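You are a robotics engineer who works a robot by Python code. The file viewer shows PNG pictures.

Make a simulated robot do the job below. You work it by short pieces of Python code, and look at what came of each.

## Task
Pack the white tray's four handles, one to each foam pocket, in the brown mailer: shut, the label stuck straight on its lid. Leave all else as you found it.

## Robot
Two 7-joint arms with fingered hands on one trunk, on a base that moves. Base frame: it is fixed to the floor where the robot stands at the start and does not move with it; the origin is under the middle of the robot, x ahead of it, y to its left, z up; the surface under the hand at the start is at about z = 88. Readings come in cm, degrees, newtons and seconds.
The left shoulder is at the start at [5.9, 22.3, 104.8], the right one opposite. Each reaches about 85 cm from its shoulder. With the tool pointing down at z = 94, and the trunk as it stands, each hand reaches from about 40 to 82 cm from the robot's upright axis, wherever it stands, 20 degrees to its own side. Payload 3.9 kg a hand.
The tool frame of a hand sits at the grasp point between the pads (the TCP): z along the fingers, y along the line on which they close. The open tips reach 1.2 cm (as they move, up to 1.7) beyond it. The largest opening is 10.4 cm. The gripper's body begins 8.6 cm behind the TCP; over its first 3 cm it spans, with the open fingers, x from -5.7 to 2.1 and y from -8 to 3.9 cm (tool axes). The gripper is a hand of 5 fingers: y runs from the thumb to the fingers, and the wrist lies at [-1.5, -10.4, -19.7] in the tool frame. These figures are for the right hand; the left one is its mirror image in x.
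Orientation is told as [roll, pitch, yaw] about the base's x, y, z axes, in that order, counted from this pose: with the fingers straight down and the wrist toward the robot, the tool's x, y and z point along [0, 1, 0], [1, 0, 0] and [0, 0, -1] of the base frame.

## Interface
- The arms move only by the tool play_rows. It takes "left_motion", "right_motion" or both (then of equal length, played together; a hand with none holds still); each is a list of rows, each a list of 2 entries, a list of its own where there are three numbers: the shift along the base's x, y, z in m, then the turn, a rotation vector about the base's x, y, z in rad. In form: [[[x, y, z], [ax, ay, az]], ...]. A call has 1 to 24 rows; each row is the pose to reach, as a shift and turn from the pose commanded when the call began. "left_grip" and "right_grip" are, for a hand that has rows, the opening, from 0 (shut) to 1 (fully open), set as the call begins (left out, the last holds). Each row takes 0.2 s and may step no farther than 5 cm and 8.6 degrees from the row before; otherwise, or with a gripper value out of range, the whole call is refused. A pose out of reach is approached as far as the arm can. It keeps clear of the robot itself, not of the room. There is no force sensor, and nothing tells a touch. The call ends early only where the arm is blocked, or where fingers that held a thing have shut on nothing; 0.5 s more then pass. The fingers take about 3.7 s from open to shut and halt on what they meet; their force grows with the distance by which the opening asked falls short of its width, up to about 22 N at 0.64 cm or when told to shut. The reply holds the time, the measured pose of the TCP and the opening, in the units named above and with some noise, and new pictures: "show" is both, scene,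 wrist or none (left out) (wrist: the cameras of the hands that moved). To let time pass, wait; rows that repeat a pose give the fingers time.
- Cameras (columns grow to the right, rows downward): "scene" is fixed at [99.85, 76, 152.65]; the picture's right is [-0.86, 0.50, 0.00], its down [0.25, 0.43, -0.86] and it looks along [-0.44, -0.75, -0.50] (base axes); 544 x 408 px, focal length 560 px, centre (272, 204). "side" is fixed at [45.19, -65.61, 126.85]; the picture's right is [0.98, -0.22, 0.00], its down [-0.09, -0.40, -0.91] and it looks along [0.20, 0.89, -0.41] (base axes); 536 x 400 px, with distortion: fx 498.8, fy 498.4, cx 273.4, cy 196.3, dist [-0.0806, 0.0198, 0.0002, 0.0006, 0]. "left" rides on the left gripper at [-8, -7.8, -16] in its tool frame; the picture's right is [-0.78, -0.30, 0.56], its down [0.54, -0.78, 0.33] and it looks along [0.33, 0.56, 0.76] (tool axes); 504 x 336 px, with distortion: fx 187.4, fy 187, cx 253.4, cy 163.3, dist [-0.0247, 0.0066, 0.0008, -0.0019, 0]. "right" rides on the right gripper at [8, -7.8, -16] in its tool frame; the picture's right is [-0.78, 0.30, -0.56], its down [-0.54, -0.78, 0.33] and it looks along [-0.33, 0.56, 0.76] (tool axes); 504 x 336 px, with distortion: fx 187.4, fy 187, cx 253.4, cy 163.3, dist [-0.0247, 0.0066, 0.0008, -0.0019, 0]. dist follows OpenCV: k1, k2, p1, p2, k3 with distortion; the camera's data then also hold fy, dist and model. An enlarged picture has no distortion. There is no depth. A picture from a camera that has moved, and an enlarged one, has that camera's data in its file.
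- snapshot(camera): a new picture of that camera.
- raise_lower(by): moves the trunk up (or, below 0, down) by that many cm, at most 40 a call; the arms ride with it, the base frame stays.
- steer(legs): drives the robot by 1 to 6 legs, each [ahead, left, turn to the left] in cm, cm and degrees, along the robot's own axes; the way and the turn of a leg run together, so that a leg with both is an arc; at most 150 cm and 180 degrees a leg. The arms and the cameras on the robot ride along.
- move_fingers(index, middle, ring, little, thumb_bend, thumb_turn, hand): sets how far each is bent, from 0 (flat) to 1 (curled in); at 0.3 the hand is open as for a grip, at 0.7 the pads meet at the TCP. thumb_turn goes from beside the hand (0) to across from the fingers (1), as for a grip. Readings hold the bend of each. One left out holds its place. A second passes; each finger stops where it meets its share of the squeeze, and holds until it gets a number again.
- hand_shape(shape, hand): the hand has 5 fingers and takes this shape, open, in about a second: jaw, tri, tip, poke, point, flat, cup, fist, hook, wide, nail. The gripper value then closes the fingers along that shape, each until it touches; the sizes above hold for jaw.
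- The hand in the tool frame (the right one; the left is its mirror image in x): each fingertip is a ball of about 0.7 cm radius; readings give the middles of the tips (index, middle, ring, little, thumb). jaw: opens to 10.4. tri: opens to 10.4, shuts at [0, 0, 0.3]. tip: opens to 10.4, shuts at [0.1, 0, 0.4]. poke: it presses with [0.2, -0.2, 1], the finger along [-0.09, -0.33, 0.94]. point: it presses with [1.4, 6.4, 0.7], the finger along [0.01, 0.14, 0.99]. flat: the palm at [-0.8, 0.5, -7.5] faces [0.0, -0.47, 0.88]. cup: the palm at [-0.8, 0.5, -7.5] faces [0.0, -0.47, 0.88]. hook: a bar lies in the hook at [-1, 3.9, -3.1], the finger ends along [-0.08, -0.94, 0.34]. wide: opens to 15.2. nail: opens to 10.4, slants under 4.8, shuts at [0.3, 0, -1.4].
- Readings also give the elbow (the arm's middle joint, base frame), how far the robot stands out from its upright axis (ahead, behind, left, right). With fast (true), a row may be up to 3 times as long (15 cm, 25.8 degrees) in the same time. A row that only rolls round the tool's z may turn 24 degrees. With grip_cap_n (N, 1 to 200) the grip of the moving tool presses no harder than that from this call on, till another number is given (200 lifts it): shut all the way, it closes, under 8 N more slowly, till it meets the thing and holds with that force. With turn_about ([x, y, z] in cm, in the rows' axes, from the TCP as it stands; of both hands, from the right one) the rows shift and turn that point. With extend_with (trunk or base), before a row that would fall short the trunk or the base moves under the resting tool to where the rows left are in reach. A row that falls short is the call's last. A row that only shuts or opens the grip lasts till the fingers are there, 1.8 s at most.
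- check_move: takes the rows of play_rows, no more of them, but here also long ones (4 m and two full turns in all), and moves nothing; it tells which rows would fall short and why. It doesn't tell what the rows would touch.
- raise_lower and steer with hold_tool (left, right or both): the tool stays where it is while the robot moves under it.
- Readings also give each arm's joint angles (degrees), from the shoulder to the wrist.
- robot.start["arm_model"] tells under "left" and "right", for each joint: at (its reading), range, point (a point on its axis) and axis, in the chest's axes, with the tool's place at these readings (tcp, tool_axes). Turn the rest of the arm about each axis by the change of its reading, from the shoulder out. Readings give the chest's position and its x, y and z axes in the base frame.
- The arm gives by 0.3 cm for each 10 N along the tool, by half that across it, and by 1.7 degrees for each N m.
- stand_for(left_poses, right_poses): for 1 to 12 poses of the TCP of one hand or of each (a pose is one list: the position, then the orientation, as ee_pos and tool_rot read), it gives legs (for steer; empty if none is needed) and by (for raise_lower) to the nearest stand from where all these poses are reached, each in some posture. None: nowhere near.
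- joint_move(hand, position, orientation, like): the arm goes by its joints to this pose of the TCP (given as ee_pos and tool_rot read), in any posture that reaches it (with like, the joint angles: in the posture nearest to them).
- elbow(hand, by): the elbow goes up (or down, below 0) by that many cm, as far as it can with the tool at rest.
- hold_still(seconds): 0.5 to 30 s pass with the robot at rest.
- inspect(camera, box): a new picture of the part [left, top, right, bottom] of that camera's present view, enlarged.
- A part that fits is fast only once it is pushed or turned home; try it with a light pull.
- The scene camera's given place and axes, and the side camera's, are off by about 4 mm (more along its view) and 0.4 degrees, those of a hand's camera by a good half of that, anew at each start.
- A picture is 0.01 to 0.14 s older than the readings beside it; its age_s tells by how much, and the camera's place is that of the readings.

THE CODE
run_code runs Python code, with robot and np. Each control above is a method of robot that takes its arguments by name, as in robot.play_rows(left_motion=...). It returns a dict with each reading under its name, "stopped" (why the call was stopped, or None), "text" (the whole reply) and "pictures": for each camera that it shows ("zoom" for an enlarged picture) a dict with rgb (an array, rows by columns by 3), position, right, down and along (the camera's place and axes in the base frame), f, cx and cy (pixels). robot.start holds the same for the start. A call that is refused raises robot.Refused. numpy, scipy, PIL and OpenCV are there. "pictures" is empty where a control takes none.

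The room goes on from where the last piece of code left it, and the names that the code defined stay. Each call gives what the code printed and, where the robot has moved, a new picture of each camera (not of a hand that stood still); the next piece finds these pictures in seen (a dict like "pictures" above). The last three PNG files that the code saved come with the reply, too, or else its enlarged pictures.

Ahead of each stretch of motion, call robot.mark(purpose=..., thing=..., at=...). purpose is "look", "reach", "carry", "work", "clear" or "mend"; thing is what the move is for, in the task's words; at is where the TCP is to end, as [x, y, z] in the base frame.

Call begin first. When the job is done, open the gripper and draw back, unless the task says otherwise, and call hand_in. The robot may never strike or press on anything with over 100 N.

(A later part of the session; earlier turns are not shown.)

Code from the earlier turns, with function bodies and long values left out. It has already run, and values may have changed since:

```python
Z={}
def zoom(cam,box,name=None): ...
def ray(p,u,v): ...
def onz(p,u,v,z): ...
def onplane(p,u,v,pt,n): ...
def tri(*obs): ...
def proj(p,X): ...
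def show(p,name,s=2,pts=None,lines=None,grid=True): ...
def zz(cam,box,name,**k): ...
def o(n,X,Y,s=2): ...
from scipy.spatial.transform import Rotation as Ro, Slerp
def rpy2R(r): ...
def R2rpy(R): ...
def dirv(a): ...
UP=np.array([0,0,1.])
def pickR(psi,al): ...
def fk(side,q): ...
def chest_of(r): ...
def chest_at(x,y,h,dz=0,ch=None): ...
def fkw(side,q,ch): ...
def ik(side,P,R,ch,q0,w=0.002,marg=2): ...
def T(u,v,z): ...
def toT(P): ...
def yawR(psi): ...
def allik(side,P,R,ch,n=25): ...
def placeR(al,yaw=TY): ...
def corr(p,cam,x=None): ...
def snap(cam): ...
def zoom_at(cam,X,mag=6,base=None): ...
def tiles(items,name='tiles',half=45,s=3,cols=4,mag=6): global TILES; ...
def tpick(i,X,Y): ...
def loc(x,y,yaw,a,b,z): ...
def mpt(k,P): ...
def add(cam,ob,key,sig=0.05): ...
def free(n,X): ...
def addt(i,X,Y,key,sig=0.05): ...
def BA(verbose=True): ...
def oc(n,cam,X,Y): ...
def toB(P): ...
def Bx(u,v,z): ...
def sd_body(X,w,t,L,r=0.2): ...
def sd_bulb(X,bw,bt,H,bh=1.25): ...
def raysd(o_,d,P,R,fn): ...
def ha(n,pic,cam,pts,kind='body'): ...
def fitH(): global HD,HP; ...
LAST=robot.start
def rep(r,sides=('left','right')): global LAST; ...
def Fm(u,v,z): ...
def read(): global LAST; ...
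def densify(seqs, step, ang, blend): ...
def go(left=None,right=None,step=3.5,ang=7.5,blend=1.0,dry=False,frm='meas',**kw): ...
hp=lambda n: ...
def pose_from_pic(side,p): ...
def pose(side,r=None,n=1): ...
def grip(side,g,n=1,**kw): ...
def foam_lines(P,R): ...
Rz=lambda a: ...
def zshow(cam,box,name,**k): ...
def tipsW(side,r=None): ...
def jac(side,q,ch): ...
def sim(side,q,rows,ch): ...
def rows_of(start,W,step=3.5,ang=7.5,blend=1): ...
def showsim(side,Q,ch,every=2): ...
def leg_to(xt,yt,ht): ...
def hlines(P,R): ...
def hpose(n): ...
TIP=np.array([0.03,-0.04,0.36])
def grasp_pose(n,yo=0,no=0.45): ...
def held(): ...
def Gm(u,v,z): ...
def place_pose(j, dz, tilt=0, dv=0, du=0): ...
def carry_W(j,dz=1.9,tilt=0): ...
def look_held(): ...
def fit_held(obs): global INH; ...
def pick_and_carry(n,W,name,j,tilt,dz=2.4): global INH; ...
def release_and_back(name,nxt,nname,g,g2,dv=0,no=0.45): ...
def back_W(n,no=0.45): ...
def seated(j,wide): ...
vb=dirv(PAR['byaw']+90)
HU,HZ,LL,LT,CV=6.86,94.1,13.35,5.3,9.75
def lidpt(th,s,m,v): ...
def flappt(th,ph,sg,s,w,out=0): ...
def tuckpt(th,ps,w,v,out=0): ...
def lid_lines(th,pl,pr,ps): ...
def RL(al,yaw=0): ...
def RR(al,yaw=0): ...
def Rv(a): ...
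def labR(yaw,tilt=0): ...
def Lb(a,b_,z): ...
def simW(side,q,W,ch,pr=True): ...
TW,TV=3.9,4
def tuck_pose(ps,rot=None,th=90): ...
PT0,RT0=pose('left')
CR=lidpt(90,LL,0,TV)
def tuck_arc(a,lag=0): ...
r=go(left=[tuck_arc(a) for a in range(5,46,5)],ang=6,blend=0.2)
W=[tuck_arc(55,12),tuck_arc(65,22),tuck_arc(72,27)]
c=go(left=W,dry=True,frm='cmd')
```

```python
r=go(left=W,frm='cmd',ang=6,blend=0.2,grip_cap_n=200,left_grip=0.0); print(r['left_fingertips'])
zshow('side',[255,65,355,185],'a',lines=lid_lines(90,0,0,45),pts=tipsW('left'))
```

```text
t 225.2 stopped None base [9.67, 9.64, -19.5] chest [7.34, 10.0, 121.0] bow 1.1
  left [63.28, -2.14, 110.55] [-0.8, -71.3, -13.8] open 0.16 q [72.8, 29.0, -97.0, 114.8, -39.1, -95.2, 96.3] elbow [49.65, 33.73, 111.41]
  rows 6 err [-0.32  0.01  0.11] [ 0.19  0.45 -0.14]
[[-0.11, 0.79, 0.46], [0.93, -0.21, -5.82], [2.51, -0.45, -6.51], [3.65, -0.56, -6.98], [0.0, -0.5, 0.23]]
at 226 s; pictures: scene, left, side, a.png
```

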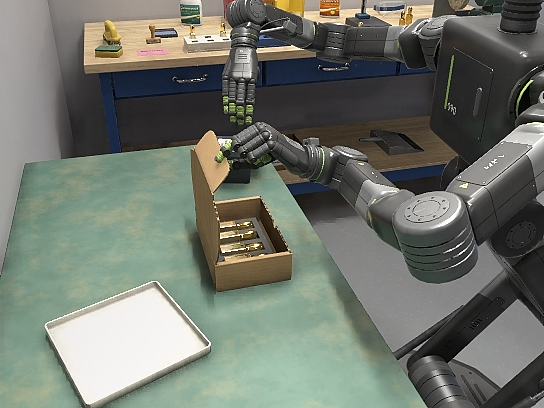

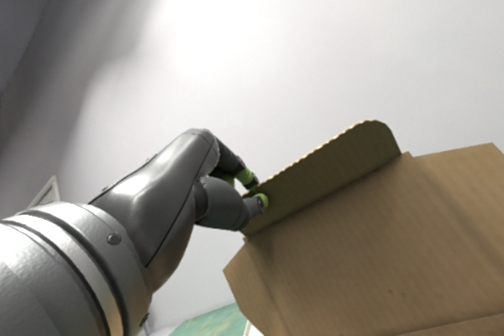

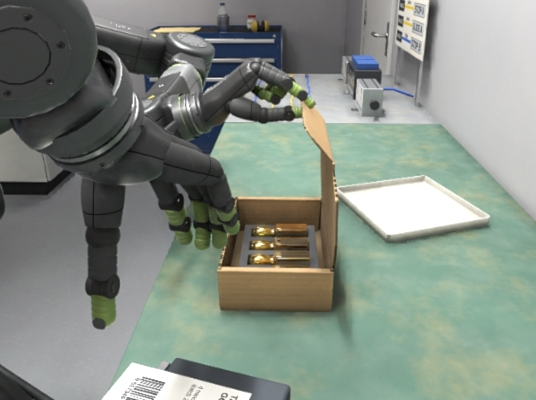

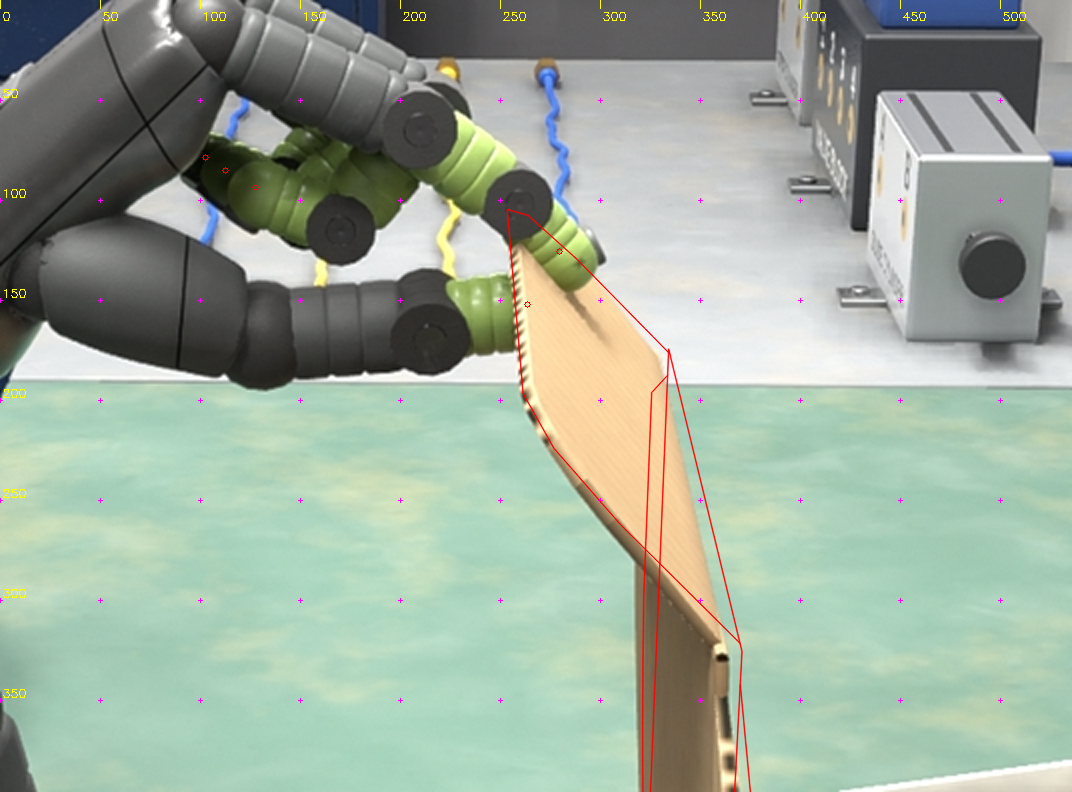

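```python
r=go(left=[tuck_arc(80,27),tuck_arc(88,27)],frm='cmd',ang=6,blend=0.2); print(r['left_fingertips'],r['left_bend'])
r=rep(robot.move_fingers(hand='left',thumb_bend=0.45),['left']); print(r['left_fingertips'],r['left_bend'])
print(toB(tipsW('left')))
zshow('side',[255,65,355,185],'a',lines=lid_lines(89,0,0,55),pts=tipsW('left'))
```

```text
t 228.9 stopped None base [9.67, 9.64, -19.5] chest [7.42, 9.94, 120.82] bow 1.1
  left [62.83, -2.03, 109.42] [-1.6, -87.5, -12.5] open 0.2 q [69.9, 26.4, -104.5, 105.4, -59.0, -99.9, 103.9] elbow [49.01, 33.03, 109.51]
  rows 4 err [-0.22 -0.12  0.04] [0.29 0.1  0.08]
[[-0.1, 0.74, 0.46], [0.93, -0.21, -5.82], [2.51, -0.45, -6.51], [3.65, -0.56, -6.98], [0.0, -0.5, 0.23]] [0.7, 1.0, 1.0, 1.0, 0.71, 1.0]
t 230.3 stopped None base [9.67, 9.64, -19.5] chest [7.4, 9.89, 120.82] bow 1.1
  left [62.88, -2.11, 109.52] [-1.0, -87.9, -13.2] open 3.48 q [70.0, 26.3, -104.6, 105.1, -59.3, -99.8, 104.0] elbow [49.28, 32.78, 109.58]
[[-0.14, 0.99, 0.36], [0.93, -0.21, -5.82], [2.51, -0.45, -6.51], [3.58, -0.57, -7.03], [0.43, -3.99, 0.25]] [0.66, 1.0, 1.0, 1.0, 0.52, 1.0]
[[  3.3    3.72 110.6 ]
 [ -2.91   4.81 109.6 ]
 [ -3.6    6.39 109.38]
 [ -4.12   7.47 109.28]
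 [  3.03   4.29 105.62]]
at 231 s; pictures: scene, left, side, a.png
```

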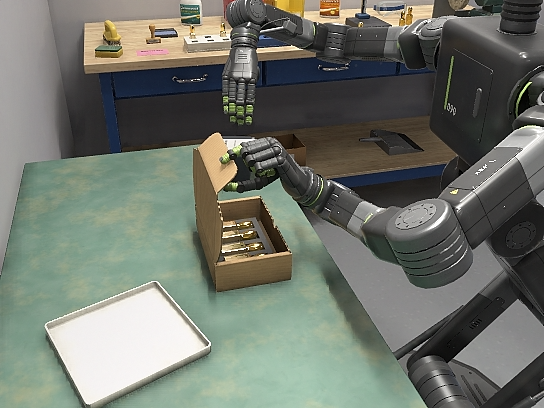

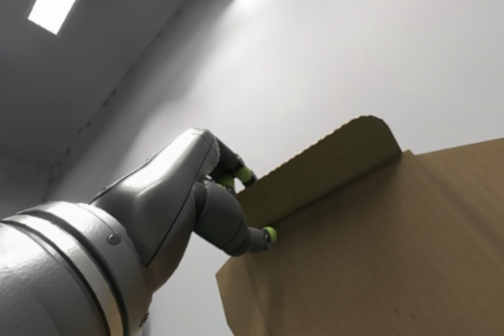

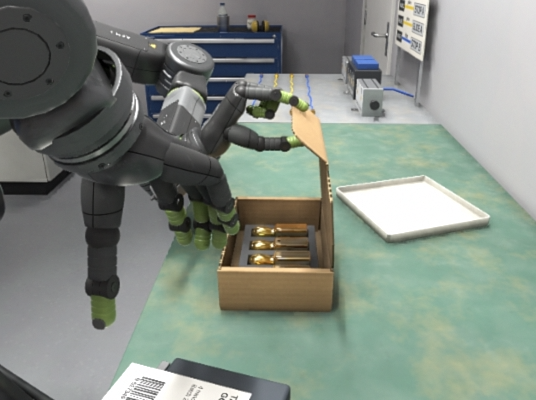

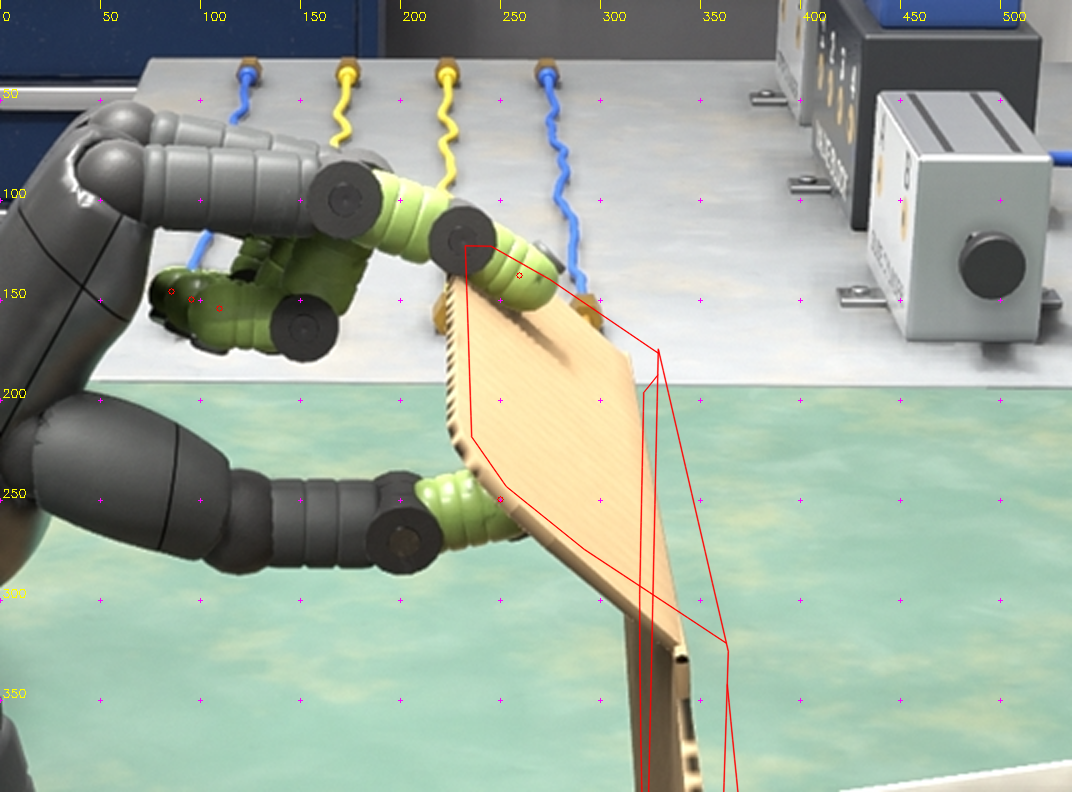

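```python
IT=np.array([-0.1,0.95,0.4]); Pc,Rc=pose('left')
def tk(f):
    R=Rv(-15*f)@Rc; return tuckpt(86.3+2.5*f,50+62*f,4.07-0.9*f,3.72,0.95)-R@IT,R
print(tk(0)[0]-Pc)
r=go(left=[tk(f) for f in np.linspace(0,1,9)[1:]],step=0.8,blend=0.2); print(r['left_fingertips'],toB(tipsW('left')))
zshow('side',[250,85,360,205],'a',lines=lid_lines(88.8,0,0,112),pts=tipsW('left'))
```

```text
[-0.06 -0.02  0.04]
t 235.0 stopped None base [9.66, 9.64, -19.5] chest [6.96, 9.93, 120.98] bow 1.0
  left [62.4, -2.1, 106.88] [-2.0, -73.6, -12.3] open 4.4 q [68.7, 27.6, -100.9, 111.4, -46.3, -97.5, 100.4] elbow [48.81, 33.48, 109.39]
  rows 6 err [-0.08  0.17  0.39] [-0.65 -0.4   0.12]
[[-0.01, 1.99, 0.68], [0.93, -0.16, -5.94], [2.51, -0.45, -6.51], [3.58, -0.57, -7.03], [0.43, -3.99, 0.25]] [[  3.72   3.97 108.38]
 [ -3.23   4.92 108.17]
 [ -3.86   6.5  108.03]
 [ -4.39   7.57 108.06]
 [  1.63   4.36 102.76]]
at 236 s; pictures: scene, left, side, a.png
```

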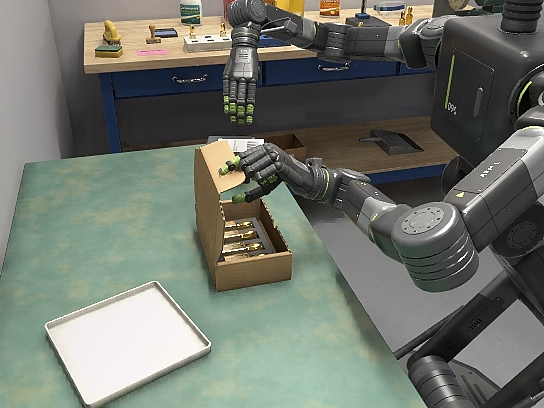

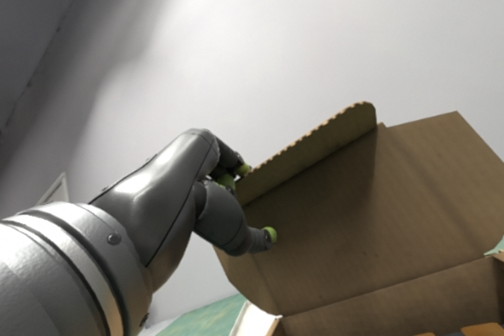

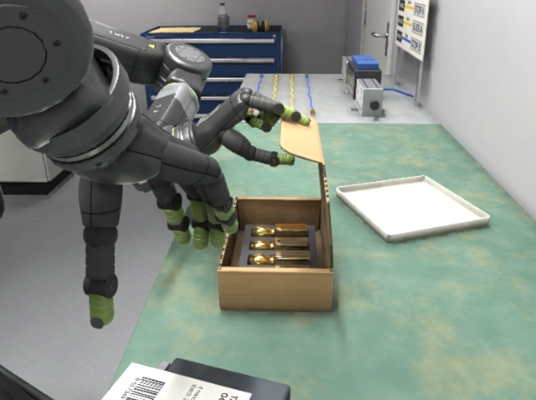

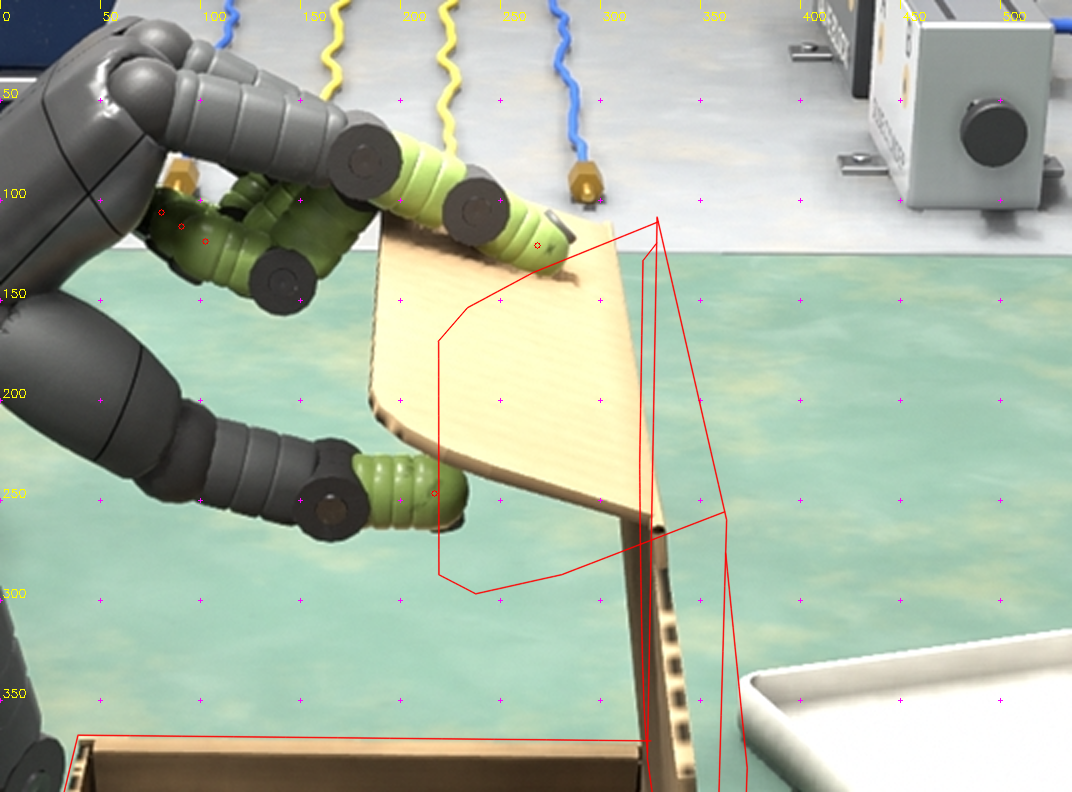

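```python
def tkp(th,ps,w,out,pitch):
    R=Rv(pitch)@RL(0); return tuckpt(th,ps,w,3.8,out)-R@IT,R
W=[tkp(85,55,2.4,1.4,65),tkp(86,45,4.4,1.15,55)]
robot.mark(purpose='mend',thing="mailer's tuck flap",at=[float(x) for x in W[-1][0]])
r=go(left=W,frm='cmd',step=1.2,blend=0.3); print(r['left_fingertips'],toB(tipsW('left')))
zshow('side',[255,65,355,185],'a',lines=lid_lines(86,0,0,45),pts=tipsW('left'))
```

```text
t 237.8 stopped None base [9.67, 9.64, -19.5] chest [7.47, 9.98, 120.79] bow 1.1
  left [62.5, -1.89, 110.56] [0.5, -54.7, -14.2] open 3.21 q [75.6, 29.5, -88.4, 121.0, -16.6, -96.4, 87.9] elbow [49.91, 33.87, 113.03]
  rows 6 err [ 0.28  0.28 -0.21] [0.29 0.12 0.31]
[[-0.14, 0.77, 0.4], [0.78, -0.23, -5.72], [2.51, -0.45, -6.51], [3.58, -0.57, -7.03], [0.4, -3.75, 0.27]] [[  3.47   4.09 110.82]
 [ -2.12   4.97 113.53]
 [ -2.9    6.69 113.81]
 [ -3.4    7.76 114.01]
 [  0.76   4.63 107.2 ]]
at 239 s; pictures: scene, left, side, a.png
```

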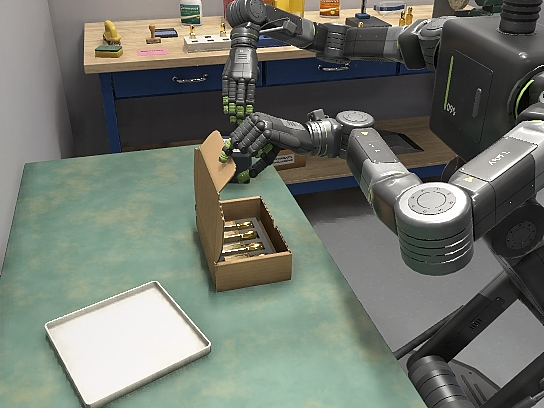

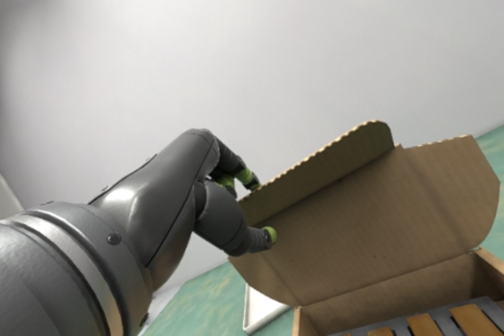

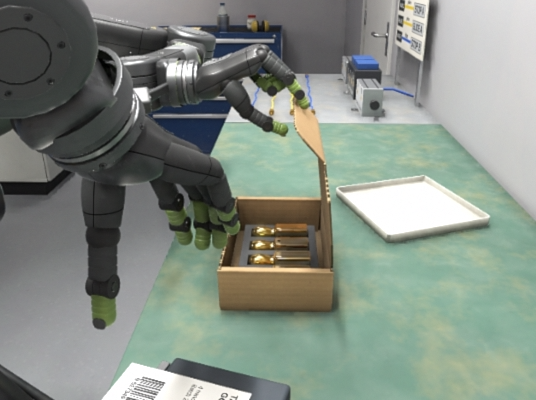

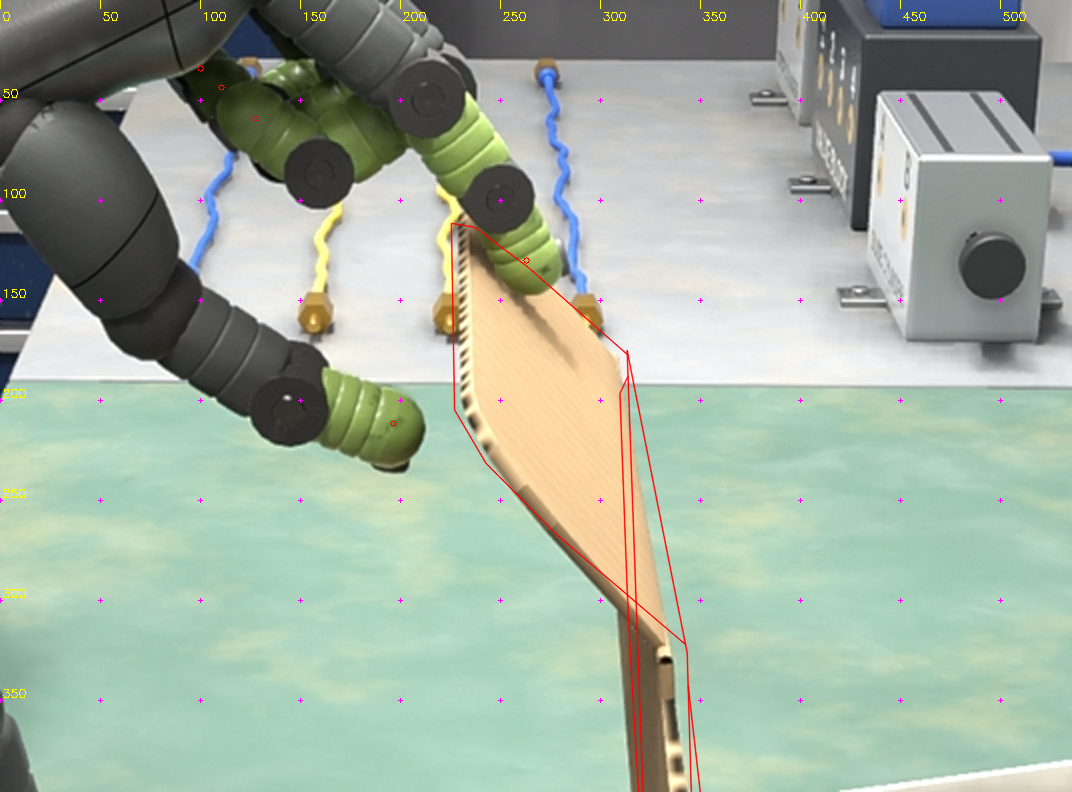

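```python
IT=np.array([-0.1,0.8,0.4])
W=[tkp(85,38,4.7,0.95,55),tkp(77,46,4.7,0.8,61),tkp(72,58,4.6,0.6,67),tkp(71,75,4.45,0.45,73)]
robot.mark(purpose='work',thing="mailer's tuck flap",at=[float(x) for x in tkp(80,128,3.8,0.3,80)[0]])
r=go(left=W,step=[0.5,1,1,1],blend=0.2); print(r['left_fingertips'],toB(tipsW('left')))
zshow('side',[225,75,355,205],'a',lines=lid_lines(71,0,0,75),pts=tipsW('left'))
```

```text
t 241.4 stopped None base [9.66, 9.64, -19.5] chest [7.2, 9.99, 120.95] bow 1.1
  left [57.21, -0.94, 106.44] [-0.5, -73.1, -13.9] open 3.53 q [62.0, 27.8, -98.3, 119.8, -52.8, -101.6, 91.6] elbow [47.38, 34.14, 106.09]
  rows 10 err [-0.23 -0.15  0.25] [-0.26 -0.11 -0.32]
[[-0.09, 1.25, 0.56], [0.78, -0.23, -5.72], [2.51, -0.45, -6.51], [3.58, -0.57, -7.03], [0.4, -3.75, 0.27]] [[ -1.86   3.6  107.49]
 [ -8.29   4.5  107.88]
 [ -9.1    6.24 107.89]
 [ -9.63   7.31 107.93]
 [ -3.58   4.08 102.78]]
at 242 s; pictures: scene, left, side, a.png
```

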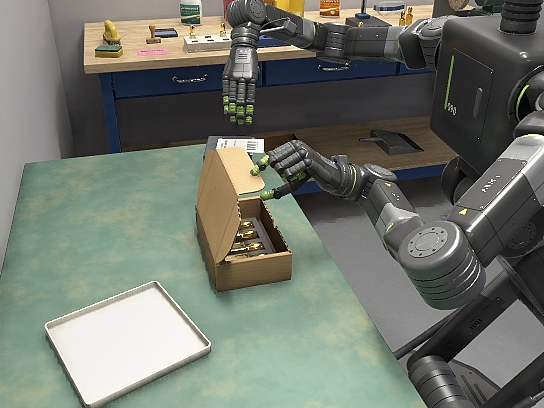

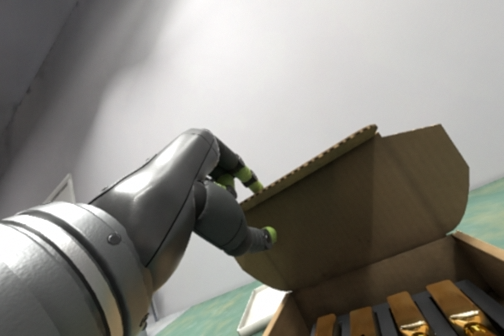

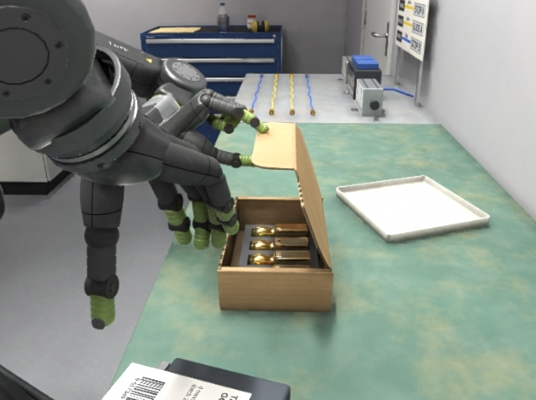

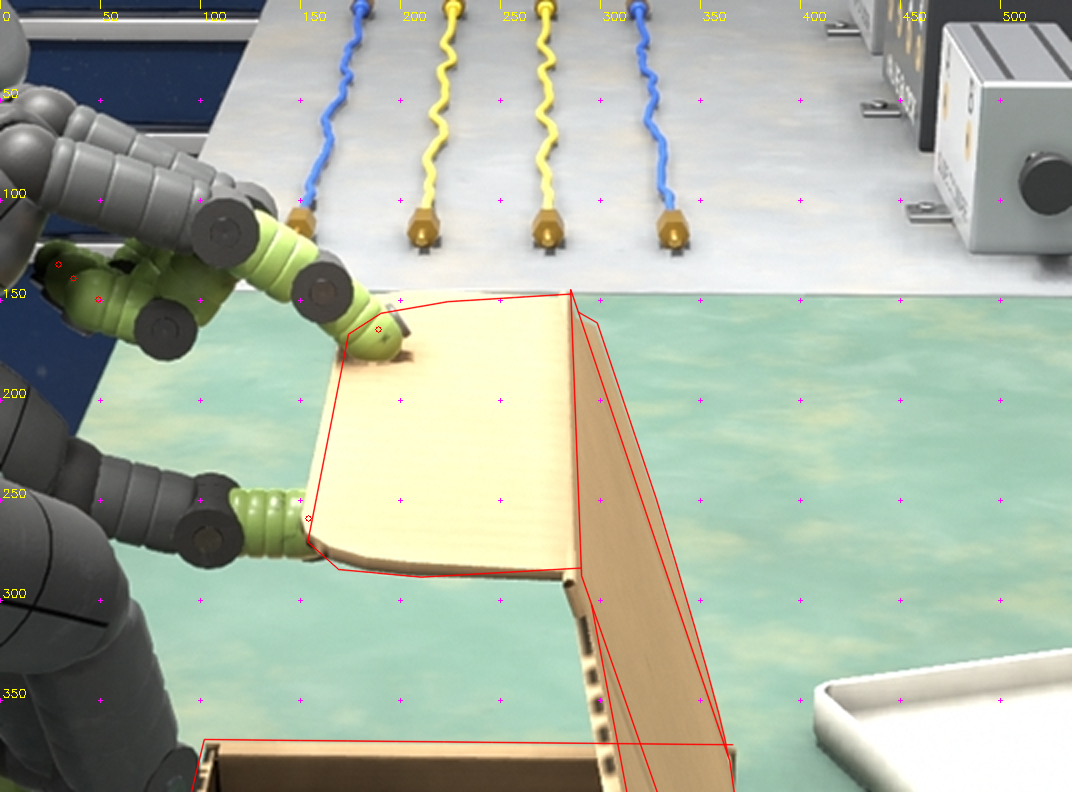

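```python
W=[tkp(72,85,4.05,0.1,76),tkp(76,102,3.9,0.05,79),tkp(80,118,3.8,0.0,80),tkp(84,132,3.7,0.0,80)]
r=go(left=W,frm='cmd',step=1,blend=0.2); print(r['left_fingertips'],toB(tipsW('left')))
zshow('side',[235,95,365,225],'a',lines=lid_lines(84,0,0,132),pts=tipsW('left'))
```

```text
t 245.9 stopped None base [9.67, 9.64, -19.5] chest [7.36, 9.96, 120.88] bow 1.1
  left [62.05, -2.2, 104.13] [-2.0, -80.0, -12.6] open 3.53 q [58.1, 26.7, -95.8, 104.7, -61.3, -93.4, 101.3] elbow [46.36, 33.88, 104.07]
  rows 7 err [-0.3  -0.13  0.18] [-0.31 -0.06 -0.26]
[[-0.09, 1.25, 0.56], [0.78, -0.23, -5.72], [2.51, -0.45, -6.51], [3.58, -0.57, -7.03], [0.4, -3.75, 0.27]] [[  2.97   3.61 105.23]
 [ -3.47   4.51 104.84]
 [ -4.28   6.24 104.75]
 [ -4.81   7.31 104.72]
 [  1.82   4.08 100.35]]
at 247 s; pictures: scene, left, side, a.png
```

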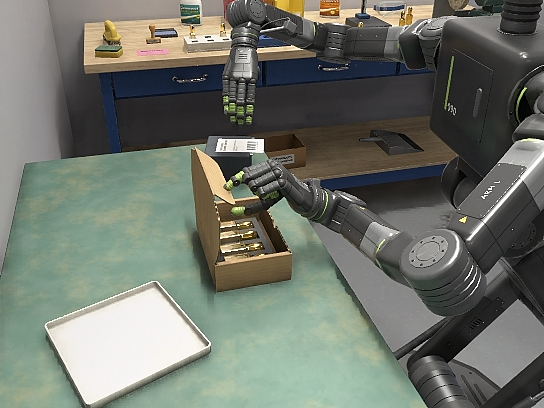

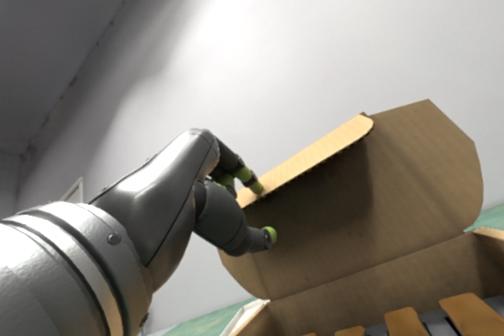

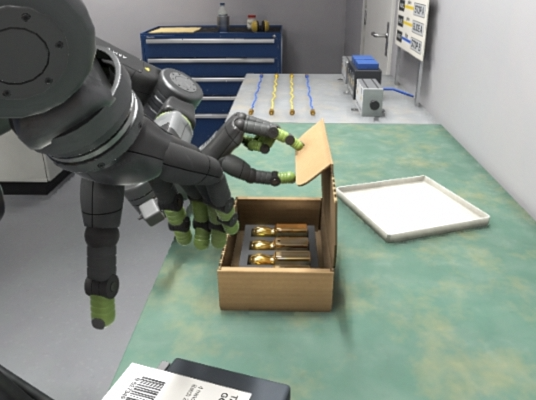

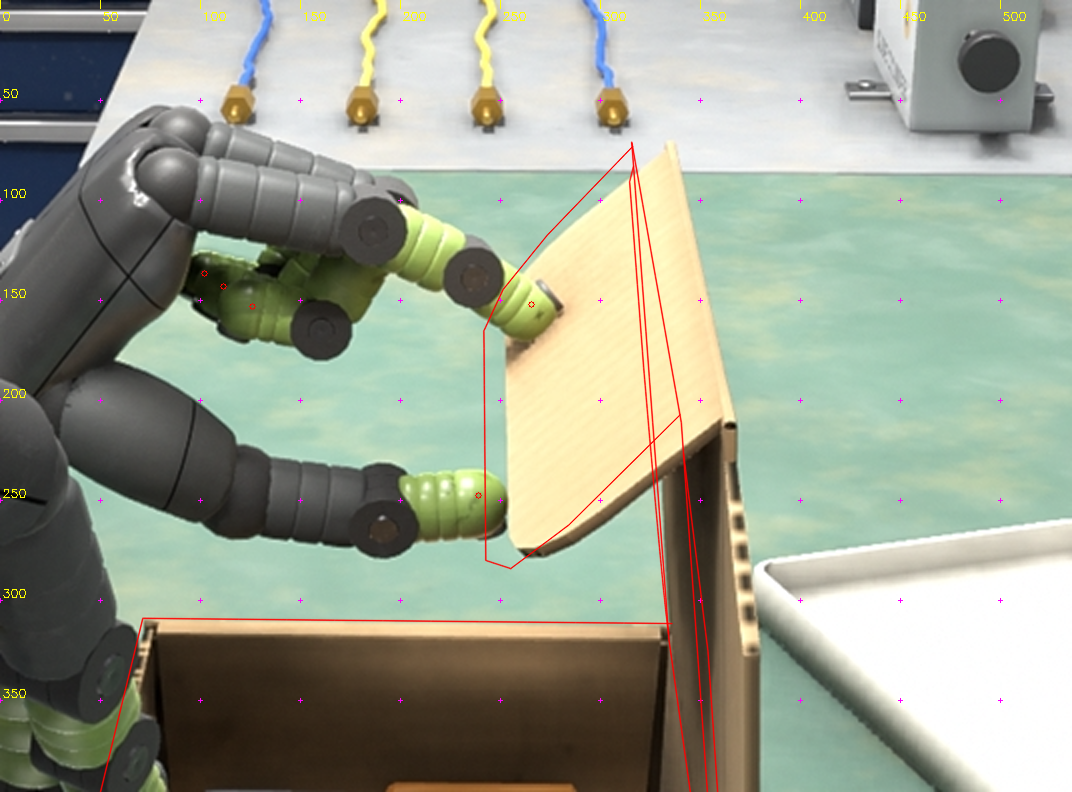

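```python
FS,FW,FA=5.6,3.6,55
TIPR=np.array([-0.03,-0.04,0.36])
def flap_pose(sg,th,ph,yaw,w=FW,out=0,pt=None,s=FS):
    R=RL(FA,yaw) if sg>0 else RR(FA,-yaw)
    pt=np.array([0,0,0.33]) if pt is None else np.array(pt)*[sg,1,1]
    return flappt(th,ph,sg,s,w,out)-R@pt,R
PL,RL0=flap_pose(1,88,0,0); PR,RR0=flap_pose(-1,88,0,0)
robot.mark(purpose='reach',thing="mailer's side flaps",at=[float(x) for x in PL])
r=rep(robot.hand_shape(shape='tip',hand='right'),['right'])
Pr,Rr=pose('right'); sl=Slerp([0,1],Ro.from_matrix([Rr,RR0])); PR1=PR-4.5*vb+2.5*UP; PL1=PL+4.5*vb+2.5*UP
WL=[(Bx(0.5,4.5,106.3),Rv(74)@RL(0)),(Bx(-1.5,11,108),Rv(52)@RL(5)),(Bx(2,17.5,106),Rv(18)@RL(28)),(PL1,RL0)]
WR=[(Pr+(PR1-Pr)*f+np.sin(np.pi*f)*1.5*UP,sl(f).as_matrix()) for f in (0.1,0.35,0.68,1)]
c=go(left=WL,right=WR,dry=True)
ch=chest_of(LAST)
for sg,s,W in ((1,'left',WL),(-1,'right',WR)):
    simW(s,LAST[s+'_joint angles'],[('pre',W),('pinch',[flap_pose(sg,88,0,0)]),('f50',[flap_pose(sg,68,20,10),flap_pose(sg,75,55,35)]),('f120',[flap_pose(sg,88,120,45)])],ch)
if 'every row' in c['text']:
    r=go(left=WL,right=WR,step=[1.5,3,3,3],left_grip=0.3,right_grip=0.3); print(r['left_fingertips'],r['right_fingertips'])
    zshow('side',[200,75,400,320],'a',lines=lid_lines(88,0,0,95))
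    zshow('scene',[160,115,310,295],'b',lines=lid_lines(88,0,0,95))
```

```text
t 247.8 stopped None base [9.67, 9.64, -19.5] chest [7.36, 9.97, 120.88] bow 1.1
  right [42.92, -31.58, 105.95] [-0.3, -0.1, 56.0] open 9.72 q [66.2, 60.0, -46.6, 96.0, 104.9, -85.0, -42.1] elbow [10.3, -43.94, 114.57]
15 rows: every row is in reach
left fingertips at the last pose, as now bent (base frame): [[71.1, 9.9, 102.0], [71.2, 15.7, 104.9], [71.3, 17.3, 103.9], [71.4, 18.3, 103.3], [66.4, 11.6, 101.8]]
right fingertips at the last pose, as now bent (base frame): [[66.9, -25.5, 102.3], [59.7, -28.5, 104.4], [59.1, -29.9, 103.5], [58.7, -31.0, 103.0], [55.4, -22.8, 102.4]]
  pre      [ 69.  62. -75.  93. 106. -26.  37.] marg j4 9 |q6|min 25 elb [ 29.  60. 115.] wr [ 55.  45. 112.]
  pinch    [ 70.  57. -81.  94.  94. -20.  49.] marg j4 50 |q6|min 20 elb [ 31.  58. 114.] wr [ 55.  40. 110.]
  f50      [ 48.  51. -62. 121.   9. -62. 133.] marg j4 23 |q6|min 18 elb [ 29.  56. 107.] wr [ 42.  29. 109.]
  f120     [ 50.  38. -63. 119.   2. -81. 137.] marg j4 23 |q6|min 67 elb [ 33.  50. 104.] wr [ 42.  22. 110.]
  pre      [ 58.  44. -51.  79.  99. -45.  28.] marg j6 31 |q6|min 45 elb [ 26. -34. 108.] wr [ 55. -26. 112.]
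  pinch    [ 57.  40. -54.  81.  93. -40.  33.] marg j4 63 |q6|min 40 elb [ 27. -33. 107.] wr [ 55. -21. 110.]
  f50      [ 40.  38. -47. 113.  16. -58. 110.] marg j4 31 |q6|min 33 elb [ 22. -32. 101.] wr [ 43. -10. 109.]
  f120     [ 41.  26. -50. 112.   2. -73. 117.] marg j4 30 |q6|min 62 elb [ 26. -26.  99.] wr [ 42.  -3. 110.]
t 253.6 stopped None base [9.67, 9.64, -19.5] chest [7.43, 10.14, 120.94] bow 1.1
  left [70.06, 10.77, 102.17] [-54.8, 0.3, -14.2] open 3.08 q [69.6, 62.5, -75.7, 92.9, 106.4, -26.1, 37.2] elbow [42.68, 50.95, 115.45]
  right [61.12, -24.36, 102.39] [55.1, 0.2, -14.1] open 3.4 q [58.1, 43.8, -50.6, 79.5, 99.1, -45.4, 27.9] elbow [16.8, -40.11, 108.49]
  rows 16 err [ 0.24  0.21 -0.3 ] [0.16 0.08 0.08]
  rows 16 err [0.23 0.08 0.13] [ 0.21 -0.02 -0.04]
[[0.04, 2.37, 0.46], [0.82, -0.26, -4.75], [2.41, -0.74, -5.5], [3.57, -0.82, -6.24], [0.04, -2.4, 0.18]] [[0.14, 2.3, 0.42], [-0.93, -0.35, -4.71], [-2.54, -0.74, -5.57], [-3.61, -0.82, -6.16], [0.02, -2.25, 0.26]]
at 254 s; pictures: scene, right, left, side, a.png, b.png
```

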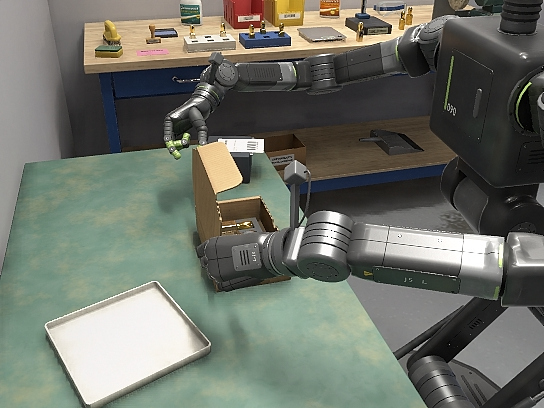

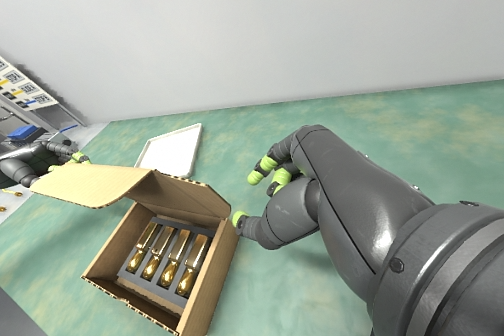

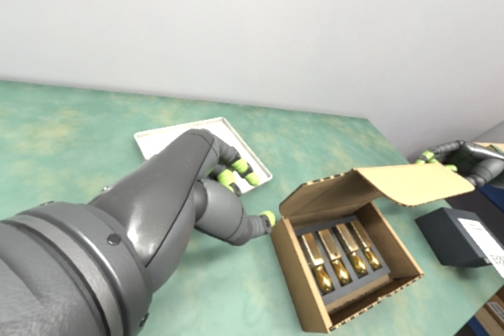

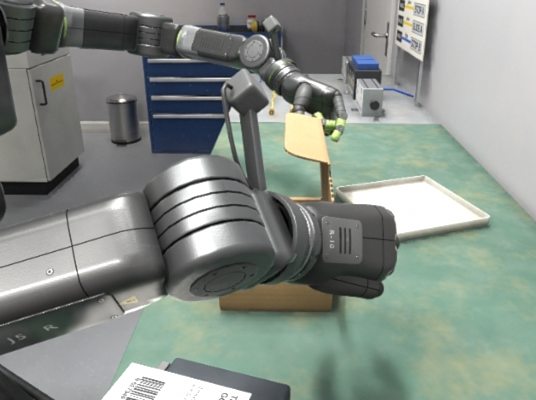

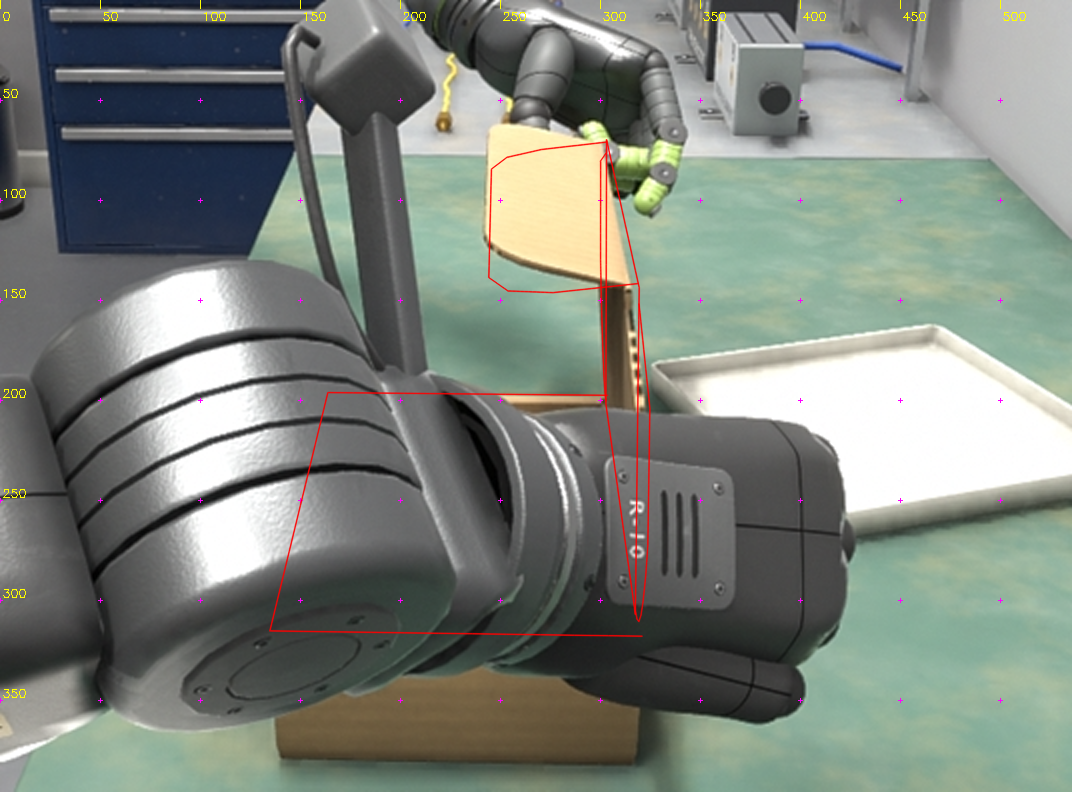

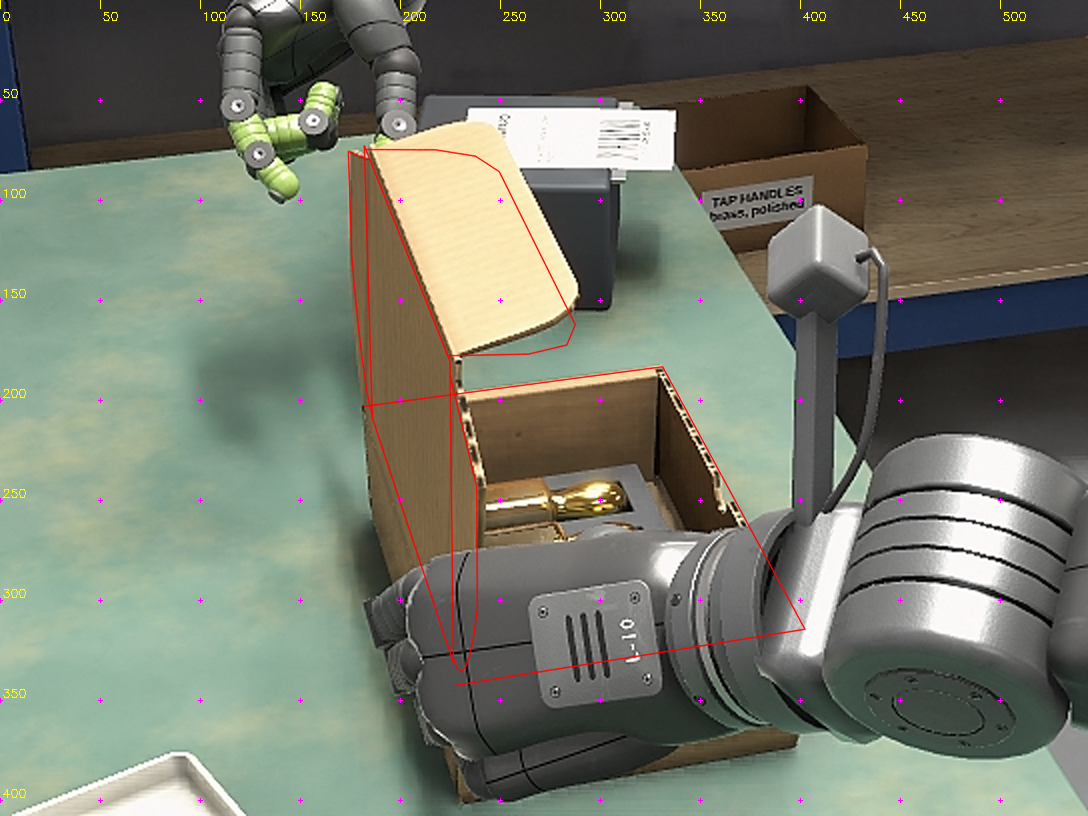

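```python
FS=8.3
def fp(sg,th,ph,yaw,w=3.75,out=0,pt=None): return flap_pose(sg,th,ph,yaw,w,out,pt,FS)
r=go(left=[fp(1,87,0,0)],right=[fp(-1,87,0,0)],step=1.8)
print(toB(tipsW('left'))[[0,4]],toB(tipsW('right'))[[0,4]])
robot.mark(purpose='work',thing="mailer's side flaps",at=[float(x) for x in fp(1,72,55,30)[0]])
Z0=[[[0,0,0],[0,0,0]]]
r=rep(robot.play_rows(left_motion=Z0,right_motion=Z0,left_grip=0.0,right_grip=0.0,grip_cap_n=200))
print(r['left_fingertips'],r['right_fingertips'])
path=[(76,4,7),(69,15,20),(68,30,28),(70,44,31),(72,55,32)]
c=go(left=[fp(1,*a) for a in path],right=[fp(-1,*a) for a in path],dry=True)
def look_lid(*a):
    L=lid_lines(*a)
    zshow('left',[190,90,504,336],'a',lines=L); zshow('right',[0,90,314,336],'b',lines=L); zshow('scene',[150,105,330,295],'c',lines=L)
if 'every row' in c['text']:
    r=go(left=[fp(1,*a) for a in path[:3]],right=[fp(-1,*a) for a in path[:3]],step=0.9,ang=5,blend=0.3)
    print(toB(tipsW('left'))[[0,4]],toB(tipsW('right'))[[0,4]])
    look_lid(68,30,30,75)
```

```text
t 254.9 stopped None base [9.67, 9.64, -19.5] chest [7.44, 10.13, 120.94] bow 1.1
  left [68.68, 6.34, 102.69] [-55.0, -0.1, -14.6] open 3.08 q [75.0, 58.9, -82.5, 96.2, 94.0, -22.4, 52.6] elbow [44.12, 49.45, 115.98]
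  right [61.75, -20.2, 102.5] [55.1, 0.2, -14.1] open 3.4 q [58.9, 41.9, -53.6, 84.0, 92.4, -42.2, 36.6] elbow [17.9, -38.8, 108.41]
  rows 4 err [ 0.12 -0.12  0.01] [-0.11 -0.23 -0.45]
  rows 4 err [-0.04  0.04  0.13] [ 0.11  0.11 -0.12]
[[  8.93  13.21 102.31]
 [  4.17  13.48 102.44]] [[  8.68 -13.22 102.57]
 [  4.13 -13.41 102.58]]
t 257.5 stopped None base [9.67, 9.64, -19.5] chest [7.47, 10.12, 120.95] bow 1.2
  left [68.7, 6.34, 102.68] [-55.0, -0.1, -14.6] open 0.0 q [75.0, 58.9, -82.5, 96.3, 93.9, -22.3, 52.7] elbow [44.12, 49.45, 115.98]
  right [61.78, -20.21, 102.46] [55.1, 0.2, -14.1] open 0.05 q [58.8, 41.9, -53.6, 84.1, 92.3, -42.1, 36.7] elbow [17.9, -38.8, 108.41]
[[-0.24, 0.4, 0.37], [0.83, -0.34, -5.88], [2.57, -0.66, -6.39], [3.73, -0.7, -6.93], [-0.01, -0.72, 0.24]] [[0.17, 0.41, 0.34], [-0.92, -0.35, -5.27], [-2.43, -0.64, -6.0], [-3.63, -0.8, -6.7], [0.05, -0.78, 0.23]]
6 rows: every row is in reach
left fingertips at the last pose, as now bent (base frame): [[63.5, 5.7, 101.3], [61.1, 10.9, 104.0], [60.3, 12.2, 103.0], [60.0, 13.3, 102.3], [62.4, 5.6, 101.2]]
right fingertips at the last pose, as now bent (base frame): [[57.7, -17.4, 101.0], [53.4, -20.4, 103.4], [52.1, -21.2, 102.5], [51.2, -22.0, 102.0], [56.7, -16.6, 100.9]]
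t 259.6 stopped None base [9.67, 9.64, -19.5] chest [7.4, 10.17, 120.94] bow 1.1
  left [64.11, 7.2, 101.47] [-55.1, -0.2, 14.3] open 0.0 q [58.3, 59.9, -70.1, 123.1, 17.6, -52.8, 132.6] elbow [42.28, 50.7, 111.44]
  right [57.52, -18.98, 101.04] [54.9, -0.5, -42.0] open 0.04 q [45.5, 46.5, -50.3, 113.6, 29.6, -49.6, 104.3] elbow [13.08, -39.64, 104.9]
  rows 8 err [0.17 0.37 0.09] [-0.03 -0.25  0.7 ]
  rows 8 err [ 0.23 -0.44 -0.1 ] [-0.45 -0.2   0.08]
[[  2.53  13.34 101.36]
 [  1.31  13.25 100.94]] [[  2.71 -13.32 101.26]
 [  1.65 -13.14 100.88]]
at 260 s; pictures: scene, right, left, side, a.png, b.png, c.png
```

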